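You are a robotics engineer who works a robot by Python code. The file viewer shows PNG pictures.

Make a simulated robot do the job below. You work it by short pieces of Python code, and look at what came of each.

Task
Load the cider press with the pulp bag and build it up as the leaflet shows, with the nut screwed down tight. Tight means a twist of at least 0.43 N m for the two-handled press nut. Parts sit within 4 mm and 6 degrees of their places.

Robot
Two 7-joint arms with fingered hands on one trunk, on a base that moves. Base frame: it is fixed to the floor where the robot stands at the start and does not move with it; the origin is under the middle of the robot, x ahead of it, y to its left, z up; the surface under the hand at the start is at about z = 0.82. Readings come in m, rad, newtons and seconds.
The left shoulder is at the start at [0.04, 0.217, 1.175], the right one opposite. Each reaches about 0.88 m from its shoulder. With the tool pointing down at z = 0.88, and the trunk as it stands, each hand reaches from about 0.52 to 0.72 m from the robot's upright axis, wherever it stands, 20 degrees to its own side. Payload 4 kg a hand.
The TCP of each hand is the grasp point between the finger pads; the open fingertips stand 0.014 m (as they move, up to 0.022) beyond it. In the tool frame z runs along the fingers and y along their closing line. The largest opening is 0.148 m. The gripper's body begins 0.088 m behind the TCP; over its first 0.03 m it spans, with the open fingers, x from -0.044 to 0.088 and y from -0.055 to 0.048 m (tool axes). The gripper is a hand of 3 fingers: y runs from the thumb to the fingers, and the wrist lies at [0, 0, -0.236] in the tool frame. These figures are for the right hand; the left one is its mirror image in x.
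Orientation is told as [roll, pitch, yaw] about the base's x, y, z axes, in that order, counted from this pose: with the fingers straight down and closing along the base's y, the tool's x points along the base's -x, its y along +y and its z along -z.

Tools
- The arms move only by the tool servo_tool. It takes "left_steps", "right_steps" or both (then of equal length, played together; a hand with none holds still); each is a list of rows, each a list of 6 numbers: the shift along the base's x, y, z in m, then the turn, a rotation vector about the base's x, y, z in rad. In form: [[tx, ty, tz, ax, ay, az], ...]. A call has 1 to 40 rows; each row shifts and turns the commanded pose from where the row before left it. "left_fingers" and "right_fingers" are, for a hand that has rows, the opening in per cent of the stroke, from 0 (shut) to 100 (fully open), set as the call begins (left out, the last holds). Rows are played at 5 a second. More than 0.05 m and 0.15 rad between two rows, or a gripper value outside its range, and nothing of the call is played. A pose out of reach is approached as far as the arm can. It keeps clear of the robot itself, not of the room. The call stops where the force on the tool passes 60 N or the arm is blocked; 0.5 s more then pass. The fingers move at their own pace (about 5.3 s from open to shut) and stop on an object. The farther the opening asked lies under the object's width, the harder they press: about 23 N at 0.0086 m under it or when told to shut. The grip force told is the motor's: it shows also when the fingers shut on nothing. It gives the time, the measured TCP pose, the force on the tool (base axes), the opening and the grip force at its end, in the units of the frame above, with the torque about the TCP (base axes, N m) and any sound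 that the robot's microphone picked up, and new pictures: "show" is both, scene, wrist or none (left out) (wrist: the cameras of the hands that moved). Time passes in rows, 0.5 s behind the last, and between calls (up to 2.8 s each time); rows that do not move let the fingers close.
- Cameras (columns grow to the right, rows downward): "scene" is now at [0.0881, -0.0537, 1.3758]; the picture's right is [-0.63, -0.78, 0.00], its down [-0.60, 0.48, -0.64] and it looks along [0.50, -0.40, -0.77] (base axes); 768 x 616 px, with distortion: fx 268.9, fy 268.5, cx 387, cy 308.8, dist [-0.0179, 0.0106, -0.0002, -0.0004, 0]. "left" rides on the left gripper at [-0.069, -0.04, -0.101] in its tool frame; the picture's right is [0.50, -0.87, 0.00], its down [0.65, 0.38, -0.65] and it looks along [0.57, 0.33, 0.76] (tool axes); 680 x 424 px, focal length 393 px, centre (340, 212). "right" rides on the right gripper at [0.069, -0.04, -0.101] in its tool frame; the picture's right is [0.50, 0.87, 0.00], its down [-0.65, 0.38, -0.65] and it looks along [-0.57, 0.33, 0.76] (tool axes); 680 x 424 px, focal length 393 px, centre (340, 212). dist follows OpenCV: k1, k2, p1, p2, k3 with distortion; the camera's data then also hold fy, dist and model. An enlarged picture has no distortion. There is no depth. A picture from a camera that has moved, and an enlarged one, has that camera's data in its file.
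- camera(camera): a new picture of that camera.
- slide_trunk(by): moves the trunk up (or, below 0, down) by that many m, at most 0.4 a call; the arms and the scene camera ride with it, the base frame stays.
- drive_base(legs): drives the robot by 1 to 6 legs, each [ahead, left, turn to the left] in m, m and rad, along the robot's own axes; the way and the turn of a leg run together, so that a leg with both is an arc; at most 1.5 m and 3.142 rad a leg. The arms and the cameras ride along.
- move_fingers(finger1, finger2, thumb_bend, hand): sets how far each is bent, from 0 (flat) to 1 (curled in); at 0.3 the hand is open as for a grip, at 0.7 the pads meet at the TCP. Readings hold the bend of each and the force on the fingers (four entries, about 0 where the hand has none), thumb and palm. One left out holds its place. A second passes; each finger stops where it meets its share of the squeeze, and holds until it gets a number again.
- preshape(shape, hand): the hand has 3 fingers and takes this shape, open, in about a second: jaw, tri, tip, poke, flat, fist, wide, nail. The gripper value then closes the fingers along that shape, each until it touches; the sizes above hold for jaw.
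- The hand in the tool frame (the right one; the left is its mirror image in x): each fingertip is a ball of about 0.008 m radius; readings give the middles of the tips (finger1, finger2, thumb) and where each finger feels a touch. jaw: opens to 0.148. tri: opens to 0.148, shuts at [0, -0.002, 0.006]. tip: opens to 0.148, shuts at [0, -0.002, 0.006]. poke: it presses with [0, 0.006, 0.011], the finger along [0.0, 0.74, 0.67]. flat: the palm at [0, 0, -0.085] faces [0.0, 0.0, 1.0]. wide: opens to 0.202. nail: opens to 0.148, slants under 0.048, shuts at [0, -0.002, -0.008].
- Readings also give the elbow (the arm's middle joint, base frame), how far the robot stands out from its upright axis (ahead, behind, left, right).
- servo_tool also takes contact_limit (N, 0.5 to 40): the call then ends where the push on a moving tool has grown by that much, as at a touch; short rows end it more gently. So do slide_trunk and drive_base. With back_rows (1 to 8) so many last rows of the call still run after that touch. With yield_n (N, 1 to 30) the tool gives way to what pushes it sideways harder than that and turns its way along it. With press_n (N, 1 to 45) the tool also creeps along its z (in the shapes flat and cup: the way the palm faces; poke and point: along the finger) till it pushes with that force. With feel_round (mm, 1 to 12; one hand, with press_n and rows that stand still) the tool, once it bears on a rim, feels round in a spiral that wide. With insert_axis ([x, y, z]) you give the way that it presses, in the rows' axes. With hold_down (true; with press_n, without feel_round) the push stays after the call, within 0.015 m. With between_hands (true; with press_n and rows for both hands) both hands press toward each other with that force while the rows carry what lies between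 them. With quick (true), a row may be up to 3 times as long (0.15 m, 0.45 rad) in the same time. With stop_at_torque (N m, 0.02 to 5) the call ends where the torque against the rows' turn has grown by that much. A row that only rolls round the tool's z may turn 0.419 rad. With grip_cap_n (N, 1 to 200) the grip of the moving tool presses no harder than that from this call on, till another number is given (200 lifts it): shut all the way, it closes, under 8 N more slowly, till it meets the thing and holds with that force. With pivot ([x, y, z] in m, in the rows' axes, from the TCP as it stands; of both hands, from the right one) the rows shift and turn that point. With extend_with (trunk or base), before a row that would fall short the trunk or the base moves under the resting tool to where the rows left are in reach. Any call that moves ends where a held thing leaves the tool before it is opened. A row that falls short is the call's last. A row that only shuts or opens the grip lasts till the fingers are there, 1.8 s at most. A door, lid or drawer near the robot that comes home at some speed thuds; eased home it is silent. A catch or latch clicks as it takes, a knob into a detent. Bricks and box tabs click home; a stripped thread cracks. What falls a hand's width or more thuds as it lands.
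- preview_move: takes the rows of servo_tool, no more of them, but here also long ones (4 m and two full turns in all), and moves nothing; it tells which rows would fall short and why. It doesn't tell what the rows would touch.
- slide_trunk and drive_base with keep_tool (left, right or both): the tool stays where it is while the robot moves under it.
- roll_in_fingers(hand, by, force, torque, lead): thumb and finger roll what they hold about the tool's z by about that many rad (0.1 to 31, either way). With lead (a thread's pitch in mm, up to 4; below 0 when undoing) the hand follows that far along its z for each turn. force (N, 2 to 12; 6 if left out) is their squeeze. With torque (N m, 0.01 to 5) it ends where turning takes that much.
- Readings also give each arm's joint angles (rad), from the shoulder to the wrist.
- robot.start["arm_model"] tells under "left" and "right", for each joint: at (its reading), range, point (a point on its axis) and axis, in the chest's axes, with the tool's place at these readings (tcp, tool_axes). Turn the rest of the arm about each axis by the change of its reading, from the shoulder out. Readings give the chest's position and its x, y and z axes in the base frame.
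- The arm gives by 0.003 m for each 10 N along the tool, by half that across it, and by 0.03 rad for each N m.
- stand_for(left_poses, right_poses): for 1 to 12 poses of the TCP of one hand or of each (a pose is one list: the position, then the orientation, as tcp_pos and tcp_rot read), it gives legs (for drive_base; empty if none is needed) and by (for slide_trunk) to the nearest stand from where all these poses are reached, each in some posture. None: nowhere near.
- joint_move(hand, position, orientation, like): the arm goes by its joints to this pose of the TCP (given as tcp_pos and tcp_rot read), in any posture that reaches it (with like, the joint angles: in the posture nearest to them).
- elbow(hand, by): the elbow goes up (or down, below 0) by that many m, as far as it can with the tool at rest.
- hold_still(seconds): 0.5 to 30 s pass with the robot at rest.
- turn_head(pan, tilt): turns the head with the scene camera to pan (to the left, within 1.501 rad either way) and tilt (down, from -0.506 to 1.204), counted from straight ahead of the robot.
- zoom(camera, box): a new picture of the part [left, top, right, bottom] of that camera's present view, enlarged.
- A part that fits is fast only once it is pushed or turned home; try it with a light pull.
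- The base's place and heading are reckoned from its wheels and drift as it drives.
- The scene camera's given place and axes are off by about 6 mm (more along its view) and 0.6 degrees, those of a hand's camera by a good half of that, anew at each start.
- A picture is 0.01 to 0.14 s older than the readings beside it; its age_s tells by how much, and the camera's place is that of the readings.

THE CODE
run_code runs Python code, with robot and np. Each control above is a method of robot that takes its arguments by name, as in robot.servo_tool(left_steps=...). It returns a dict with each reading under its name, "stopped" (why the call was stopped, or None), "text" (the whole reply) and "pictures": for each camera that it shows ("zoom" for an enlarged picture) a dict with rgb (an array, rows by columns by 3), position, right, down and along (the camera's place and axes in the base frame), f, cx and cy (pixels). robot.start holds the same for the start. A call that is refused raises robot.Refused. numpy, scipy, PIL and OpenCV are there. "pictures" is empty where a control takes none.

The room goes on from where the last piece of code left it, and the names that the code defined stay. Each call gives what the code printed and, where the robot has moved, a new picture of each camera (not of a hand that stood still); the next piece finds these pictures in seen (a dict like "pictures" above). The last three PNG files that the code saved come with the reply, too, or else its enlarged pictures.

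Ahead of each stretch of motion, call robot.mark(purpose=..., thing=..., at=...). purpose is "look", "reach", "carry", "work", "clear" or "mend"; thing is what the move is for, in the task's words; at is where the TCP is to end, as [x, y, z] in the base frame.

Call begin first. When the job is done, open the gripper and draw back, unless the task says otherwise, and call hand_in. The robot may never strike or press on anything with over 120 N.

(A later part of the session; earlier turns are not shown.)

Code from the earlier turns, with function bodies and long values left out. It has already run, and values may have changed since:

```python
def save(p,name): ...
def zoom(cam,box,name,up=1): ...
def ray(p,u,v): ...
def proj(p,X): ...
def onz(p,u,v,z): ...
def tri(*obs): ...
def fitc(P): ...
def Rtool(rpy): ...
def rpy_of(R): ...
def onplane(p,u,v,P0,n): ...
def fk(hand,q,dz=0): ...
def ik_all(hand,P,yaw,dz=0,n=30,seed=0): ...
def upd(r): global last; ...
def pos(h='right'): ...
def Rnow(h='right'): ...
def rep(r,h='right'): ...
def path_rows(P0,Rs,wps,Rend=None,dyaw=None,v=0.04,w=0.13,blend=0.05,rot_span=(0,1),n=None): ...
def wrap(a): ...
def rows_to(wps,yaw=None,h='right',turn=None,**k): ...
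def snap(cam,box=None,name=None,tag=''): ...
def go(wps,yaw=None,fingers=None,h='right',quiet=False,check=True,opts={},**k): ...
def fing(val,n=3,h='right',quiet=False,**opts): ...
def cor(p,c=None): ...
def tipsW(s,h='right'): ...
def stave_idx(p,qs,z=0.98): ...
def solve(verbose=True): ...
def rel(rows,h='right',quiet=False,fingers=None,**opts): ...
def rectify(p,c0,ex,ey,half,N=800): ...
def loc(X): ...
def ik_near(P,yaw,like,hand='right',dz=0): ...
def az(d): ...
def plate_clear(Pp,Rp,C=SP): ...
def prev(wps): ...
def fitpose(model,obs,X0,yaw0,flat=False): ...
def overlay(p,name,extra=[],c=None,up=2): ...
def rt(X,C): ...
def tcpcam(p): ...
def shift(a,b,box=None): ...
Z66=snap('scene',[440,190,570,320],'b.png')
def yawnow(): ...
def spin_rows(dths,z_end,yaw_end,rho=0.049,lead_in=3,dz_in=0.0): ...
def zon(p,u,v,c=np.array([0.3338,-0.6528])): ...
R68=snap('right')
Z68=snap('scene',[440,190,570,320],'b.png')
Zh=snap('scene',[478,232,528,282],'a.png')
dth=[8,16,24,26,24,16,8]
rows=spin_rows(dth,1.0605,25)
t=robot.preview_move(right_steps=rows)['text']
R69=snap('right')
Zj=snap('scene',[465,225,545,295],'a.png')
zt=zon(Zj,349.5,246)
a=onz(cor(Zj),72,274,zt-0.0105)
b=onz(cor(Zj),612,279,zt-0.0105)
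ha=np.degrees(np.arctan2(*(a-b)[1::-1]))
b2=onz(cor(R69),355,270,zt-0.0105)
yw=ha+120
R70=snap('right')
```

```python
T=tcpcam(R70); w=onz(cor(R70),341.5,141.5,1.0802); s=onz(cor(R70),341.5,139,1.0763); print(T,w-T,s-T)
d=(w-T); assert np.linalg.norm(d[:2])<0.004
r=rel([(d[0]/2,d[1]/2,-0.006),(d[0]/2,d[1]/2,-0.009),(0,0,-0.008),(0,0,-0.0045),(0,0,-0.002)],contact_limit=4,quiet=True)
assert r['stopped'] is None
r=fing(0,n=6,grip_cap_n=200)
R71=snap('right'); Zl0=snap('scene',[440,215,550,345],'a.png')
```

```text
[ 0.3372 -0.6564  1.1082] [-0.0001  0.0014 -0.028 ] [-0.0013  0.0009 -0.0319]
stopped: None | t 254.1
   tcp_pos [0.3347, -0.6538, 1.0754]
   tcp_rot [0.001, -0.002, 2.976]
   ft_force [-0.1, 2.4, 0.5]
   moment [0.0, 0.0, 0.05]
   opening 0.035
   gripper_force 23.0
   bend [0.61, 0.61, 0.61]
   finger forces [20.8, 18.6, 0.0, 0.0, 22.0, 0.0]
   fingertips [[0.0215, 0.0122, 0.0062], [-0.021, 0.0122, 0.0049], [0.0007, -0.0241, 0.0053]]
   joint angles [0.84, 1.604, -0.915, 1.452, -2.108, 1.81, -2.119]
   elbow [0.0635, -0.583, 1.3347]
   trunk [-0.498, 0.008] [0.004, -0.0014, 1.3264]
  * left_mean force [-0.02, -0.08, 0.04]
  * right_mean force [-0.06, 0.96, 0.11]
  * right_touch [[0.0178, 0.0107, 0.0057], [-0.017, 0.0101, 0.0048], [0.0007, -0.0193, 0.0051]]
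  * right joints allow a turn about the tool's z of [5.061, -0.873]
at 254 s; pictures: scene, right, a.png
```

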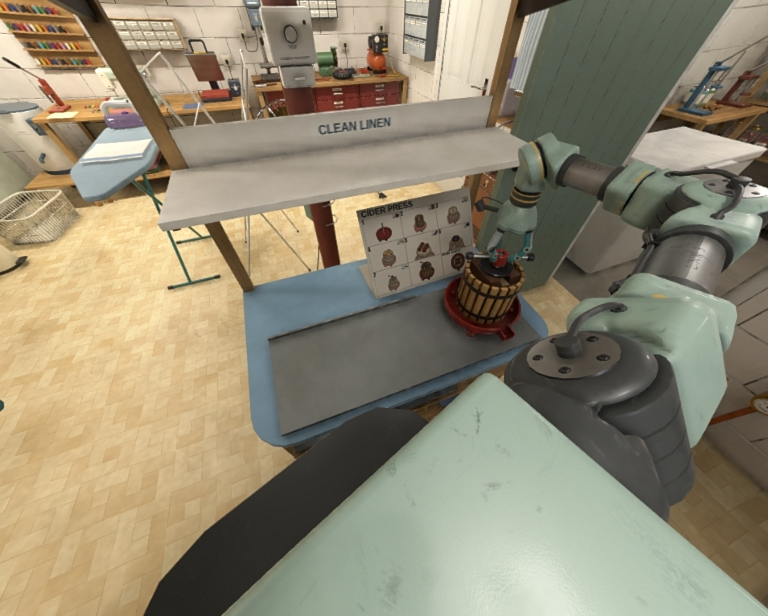

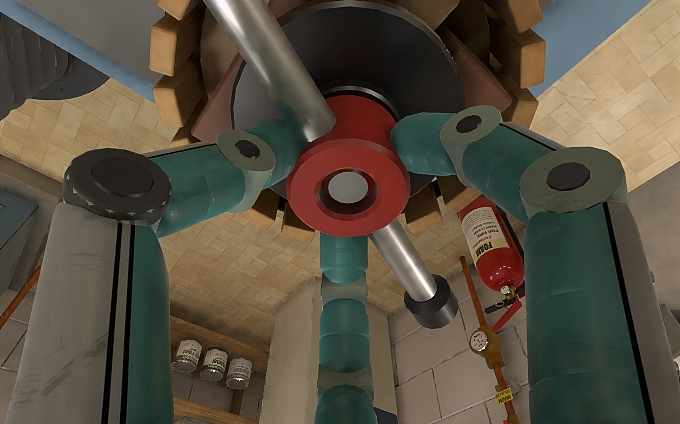

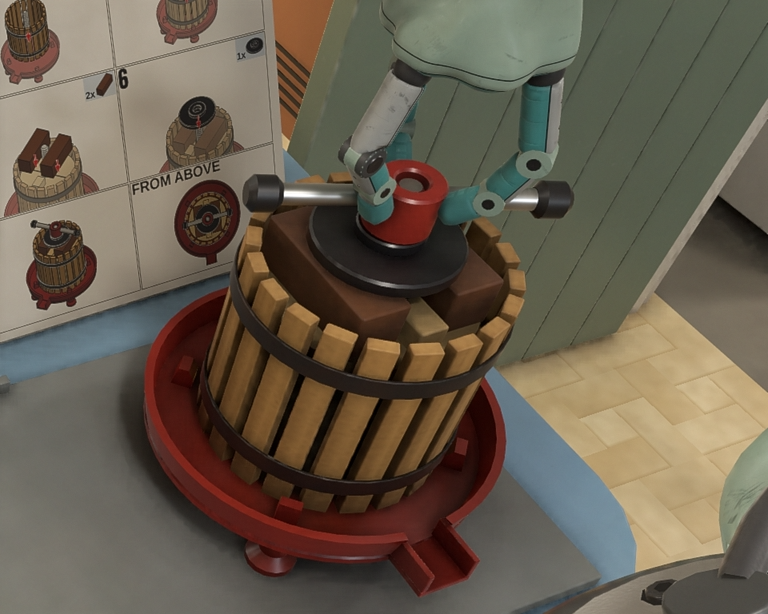

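```python
robot.mark(purpose='work',thing='press nut',at=[0.3347,-0.6538,1.073])
def turn(step,n): return [(0,0,-0.005*step/(2*np.pi),0,0,-step)]*n
r=rel(turn(0.08,38),stop_at_torque=0.25)
R72=snap('right'); Zl1=snap('scene',[440,215,550,345],'a.png')
```

```text
stopped: stopped in row 15 (right hand): the torque grew by the amount asked; the commanded pose is now the measured one | t 257.5
   tcp_pos [0.3343, -0.6526, 1.0757]
   tcp_rot [-0.003, -0.003, 1.944]
   ft_force [-0.4, 1.1, 0.8]
   moment [-0.02, -0.06, 0.2]
   opening 0.0346
   gripper_force 23.1
   bend [0.6, 0.62, 0.61]
   finger forces [21.6, 20.1, 0.0, 0.0, 23.8, 0.0]
   fingertips [[0.0244, 0.0115, 0.0063], [-0.0193, 0.0145, 0.0051], [0.0007, -0.0241, 0.0053]]
   joint angles [0.817, 1.606, -0.897, 1.454, -2.096, 1.799, -1.08]
   elbow [0.0604, -0.5822, 1.3348]
   trunk [-0.498, 0.008] [0.0039, -0.0016, 1.3264]
  * right_touch [[0.0204, 0.0086, 0.0056], [-0.0153, 0.0123, 0.0053], [0.0015, -0.0194, 0.006]]
  * right joints allow a turn about the tool's z of [4.014, -1.92]
  * stopped in row 15 (right hand) the torque grew by the amount asked; the commanded pose is now the measured one
at 258 s; pictures: scene, right, a.png
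```

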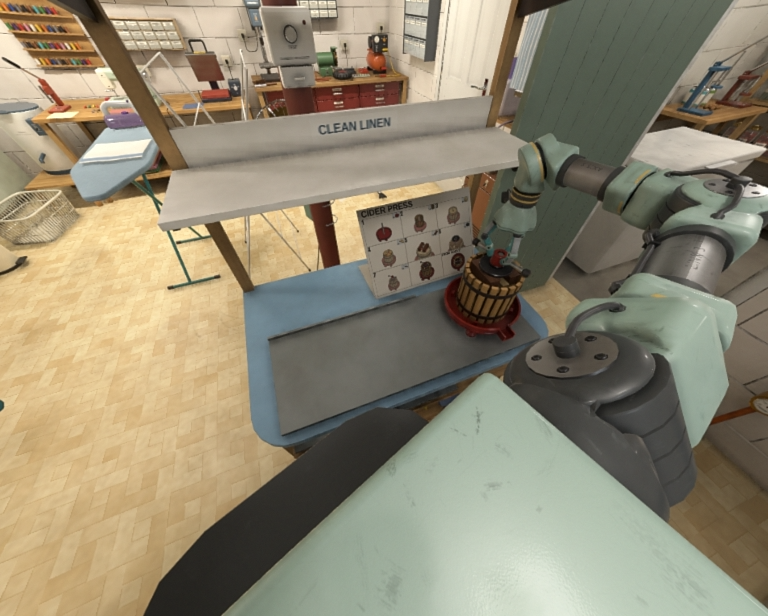

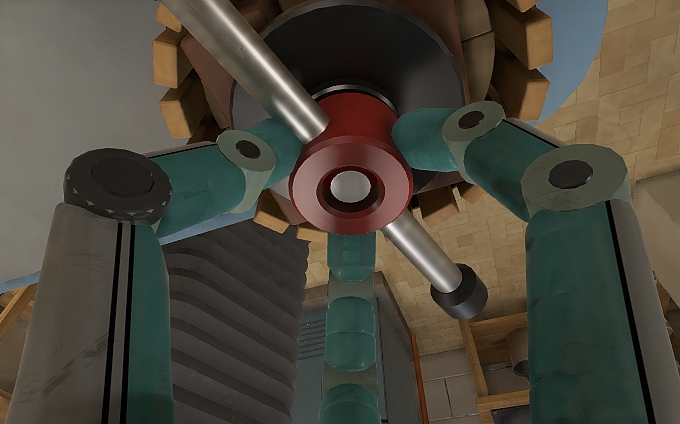

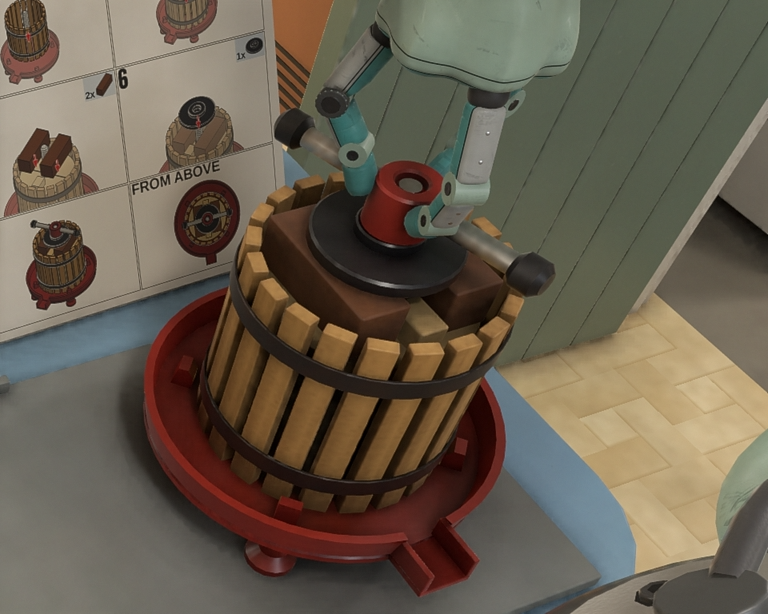

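```python
r=rel(turn(0.025,24),stop_at_torque=0.38)
R73=snap('right'); Zl2=snap('scene',[440,215,550,345],'a.png')
```

```text
stopped: stopped in row 5 (right hand): the torque grew by the amount asked; the commanded pose is now the measured one | t 259.6
   tcp_pos [0.3343, -0.6521, 1.0759]
   tcp_rot [-0.005, -0.002, 1.874]
   ft_force [0.7, 0.9, 0.3]
   moment [-0.01, -0.03, 0.51]
   opening 0.0346
   gripper_force 22.9
   bend [0.6, 0.63, 0.61]
   finger forces [23.9, 17.7, 0.1, 0.0, 26.6, 0.0]
   fingertips [[0.0238, 0.0129, 0.0057], [-0.0194, 0.0123, 0.0037], [0.0007, -0.0241, 0.0053]]
   joint angles [0.812, 1.607, -0.895, 1.456, -2.089, 1.794, -1.009]
   elbow [0.0601, -0.5843, 1.3323]
   trunk [-0.498, 0.008] [0.004, -0.0014, 1.3264]
  * right_touch [[0.0196, 0.0104, 0.0061], [-0.0149, 0.0103, 0.0041], [0.0009, -0.02, 0.0064]]
  * right joints allow a turn about the tool's z of [4.014, -1.92]
  * stopped in row 5 (right hand) the torque grew by the amount asked; the commanded pose is now the measured one
at 260 s; pictures: scene, right, a.png
```

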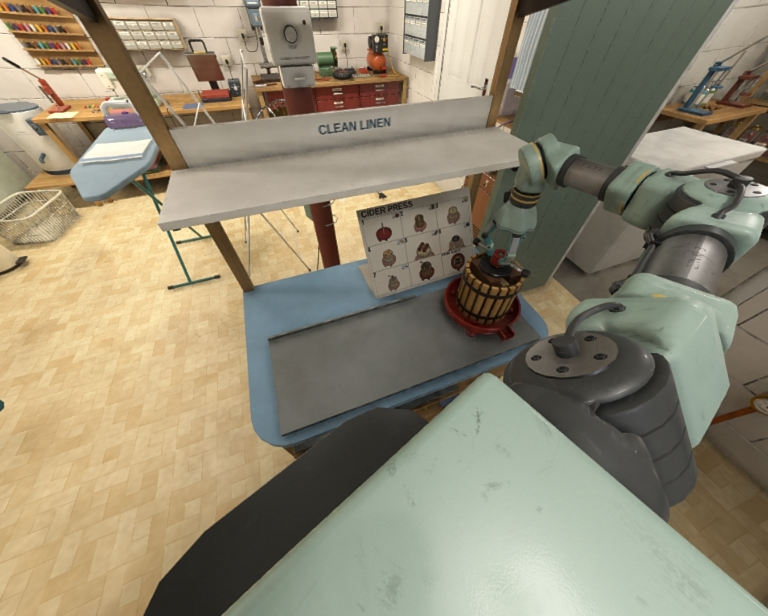

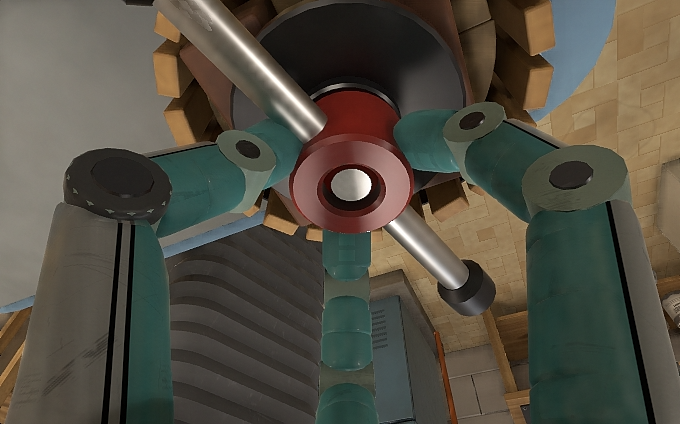

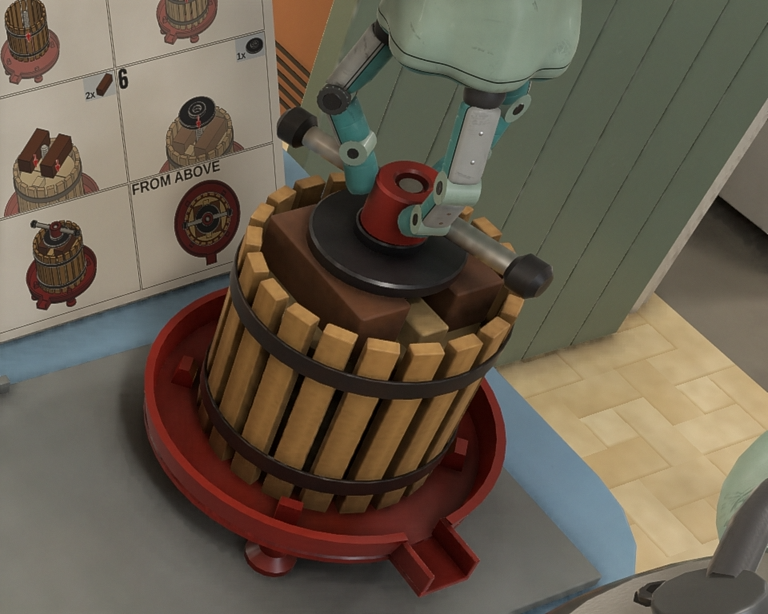

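```python
r=rel(turn(0.015,4)+[(0,0,0)]*2,stop_at_torque=0.2)
R74=snap('right'); Zl3=snap('scene',[440,215,550,345],'a.png')
for nm,box in [('stave',(290,340,430,440)),('spout',(390,520,485,600)),('b2',(345,295,410,338)),('b1',(452,292,495,330)),('leaflet',(170,175,240,265))]:
    try: print(nm,shift(Zl0,Zl3,box))
    except Exception as e: print(nm,'fail')
```

```text
stopped: None | t 262.3
   tcp_pos [0.3353, -0.651, 1.0755]
   tcp_rot [-0.005, -0.005, 1.822]
   ft_force [-1.0, 2.5, -0.3]
   moment [-0.05, -0.02, 0.64]
   opening 0.0346
   gripper_force 23.5
   bend [0.6, 0.63, 0.61]
   finger forces [26.1, 16.4, 0.1, 0.0, 28.6, 0.1]
   fingertips [[0.0238, 0.0129, 0.0057], [-0.0194, 0.0123, 0.0037], [0.0, -0.0233, 0.0046]]
   joint angles [0.812, 1.606, -0.892, 1.456, -2.093, 1.796, -0.955]
   elbow [0.0597, -0.5814, 1.3357]
   trunk [-0.498, 0.008] [0.0036, -0.0013, 1.3264]
  * left_mean force [-0.04, 0.16, 0.09]
  * right_mean force [-1.2, 2.19, 0.0]
  * right_touch [[0.0203, 0.0108, 0.0055], [-0.0142, 0.0092, 0.0032], [0.0027, -0.0202, 0.0061]]
  * right joints allow a turn about the tool's z of [3.84, -1.92]
stave (array([-0.3222, -0.1804], dtype=float32), 0.9968320987523376)
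spout (array([-0.2015, -0.168 ], dtype=float32), 0.9975325591290743)
b2 (array([-0.3093, -0.0007], dtype=float32), 0.9853020940677097)
b1 (array([-2.2659,  1.147 ], dtype=float32), 0.9641465368549333)
leaflet (array([-0.2379, -0.1487], dtype=float32), 0.9891212496084199)
at 262 s; pictures: scene, right, a.png
```

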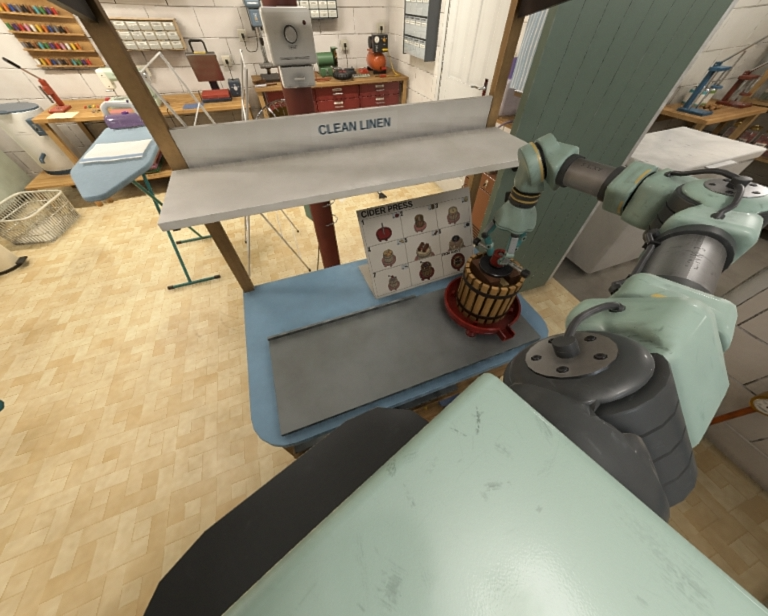

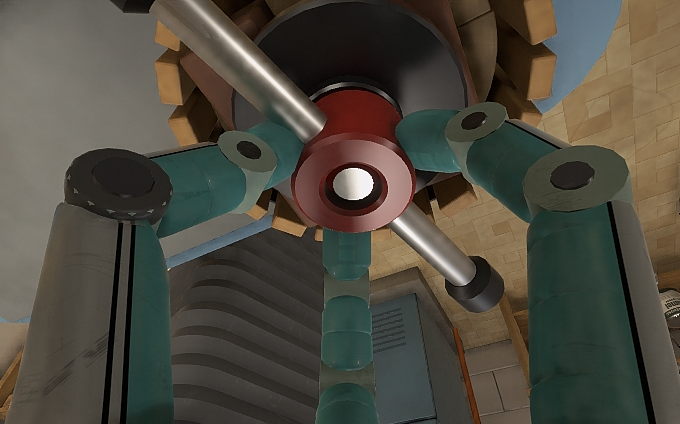

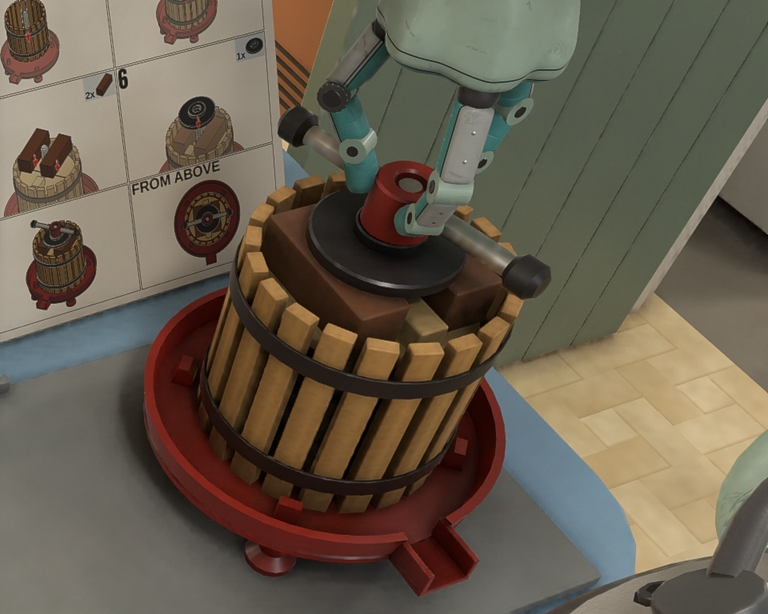

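```python
robot.mark(purpose='clear',thing='press nut',at=[0.29,-0.60,1.21])
r=rel([(0,0,0,0,0,0.03),(0,0,0,0,0,0.04),(0,0,0,0,0,0.05)],fingers=55)
assert max(r['right_finger forces'])<1.5
p0=pos()
r=go([(p0[0],p0[1],1.15),(0.29,-0.62,1.21)],v=0.02,blend=0.03,fingers=100)
R75=snap('right'); Zm=snap('scene',[440,215,550,345],'a.png'); Zn=snap('scene',[465,228,540,298],'b.png')
```

```text
stopped: None | t 263.6
   tcp_pos [0.3352, -0.6519, 1.0761]
   tcp_rot [-0.003, -0.006, 1.921]
   ft_force [0.5, -0.3, -0.4]
   moment [-0.01, 0.02, -0.03]
   opening 0.0809
   gripper_force 0.1
   bend [0.49, 0.49, 0.48]
   finger forces [0.0, 0.0, 0.0, 0.0, 0.0, 0.0]
   fingertips [[0.0413, 0.0236, 0.0061], [-0.0409, 0.0237, 0.0056], [0.0005, -0.0492, 0.0059]]
   joint angles [0.808, 1.604, -0.885, 1.452, -2.098, 1.806, -1.061]
   elbow [0.0597, -0.5814, 1.3357]
   trunk [-0.498, 0.008] [0.0039, -0.0017, 1.3264]
  * right joints allow a turn about the tool's z of [4.014, -1.92]
stopped: None | t 266.1
   tcp_pos [0.289, -0.6199, 1.2096]
   tcp_rot [-0.003, -0.006, 1.921]
   ft_force [-0.3, -0.8, 0.4]
   moment [-0.02, 0.0, -0.02]
   opening 0.148
   gripper_force 0.1
   bend [0.3, 0.3, 0.3]
   finger forces [0.0, 0.1, 0.0, 0.0, 0.1, 0.0]
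   fingertips [[0.0714, 0.0408, 0.0061], [-0.0711, 0.041, 0.0061], [0.0005, -0.0819, 0.0069]]
   joint angles [0.916, 1.745, -0.66, 1.639, -2.274, 2.295, -1.229]
   elbow [0.0197, -0.579, 1.374]
   trunk [-0.498, 0.008] [0.0035, -0.0016, 1.3264]
  * right joints allow a turn about the tool's z of [4.363, -1.92]
at 266 s; pictures: scene, right, a.png, b.png
```

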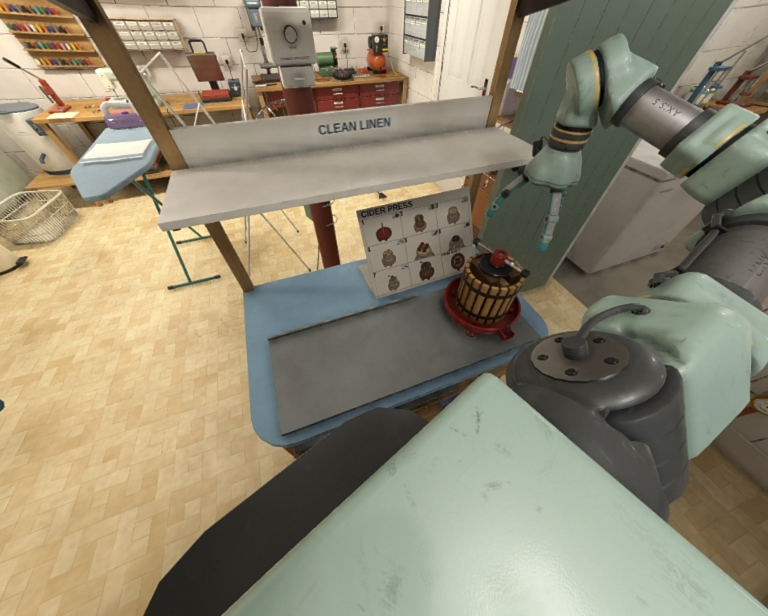

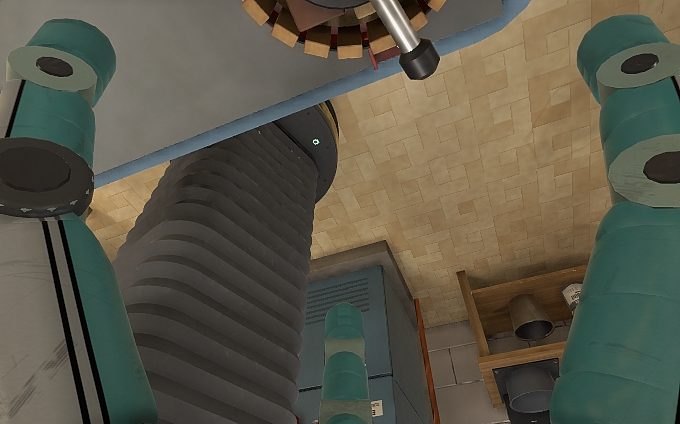

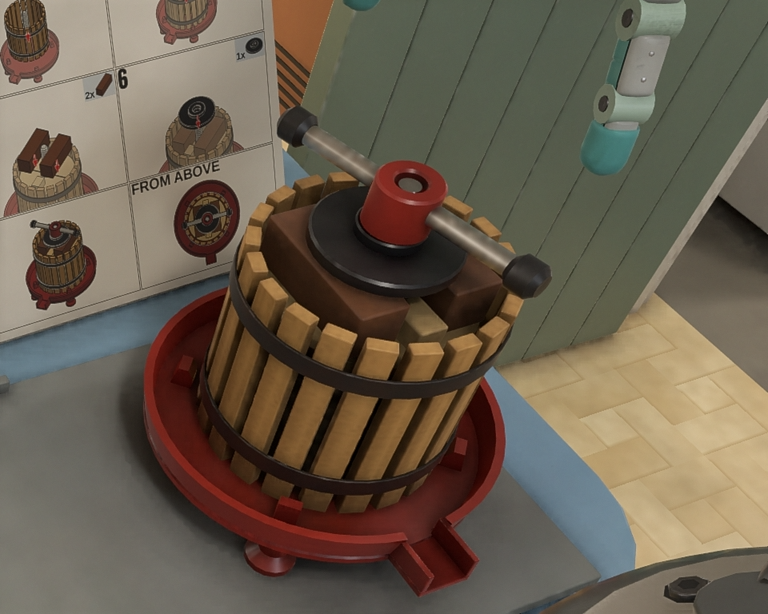

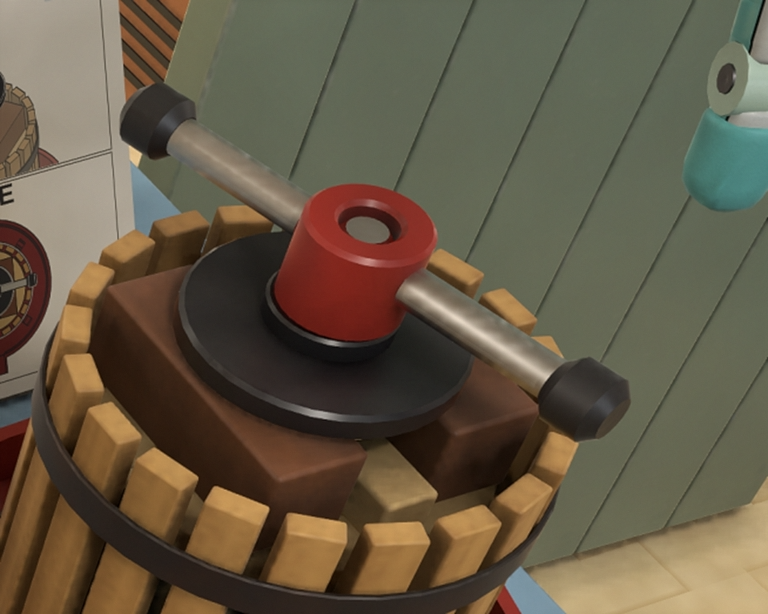

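```python
Q=cor(Zn); s=onz(Q,368,229.5,1.0763); print('spindle',s)
print('nut top',zon(Zn,370.5,221,s[:2]),'boss',zon(Zn,333,303,s[:2]))
c=fitc([onz(Q,*q,1.0215) for q in [(177,224),(127,246),(91,279),(75,319),(80,372),(112,424),(163,469),(235,506),(314,528),(393,534),(466,522),(522,493)]]); print('basket',rt(np.r_[c[0],0],s),c[1])
for q in [(105,287),(279,483),(367,450),(452,438)]: print(rt(onz(Q,*q,1.029),s))
print('knob near',rt(onz(Q,438,494,1.012),s))
print('handle shift after release',shift(Zl3,Zm,(495,250,556,302)))
```

```text
spindle [ 0.3339 -0.6531  1.0763]
nut top 1.0795 boss 1.0466
basket [-0.0002 -0.0004] 0.0766
[0.05   0.0483]
[-0.0476  0.0492]
[-0.0453  0.0152]
[-0.0504 -0.0128]
knob near [-0.0572 -0.0096]
handle shift after release (array([-0.0323, -0.7021], dtype=float32), 0.9978706382036147)
at 266 s; pictures: none, as the robot has not moved
```

Request:
hand_in()

```text
Handed in.
```

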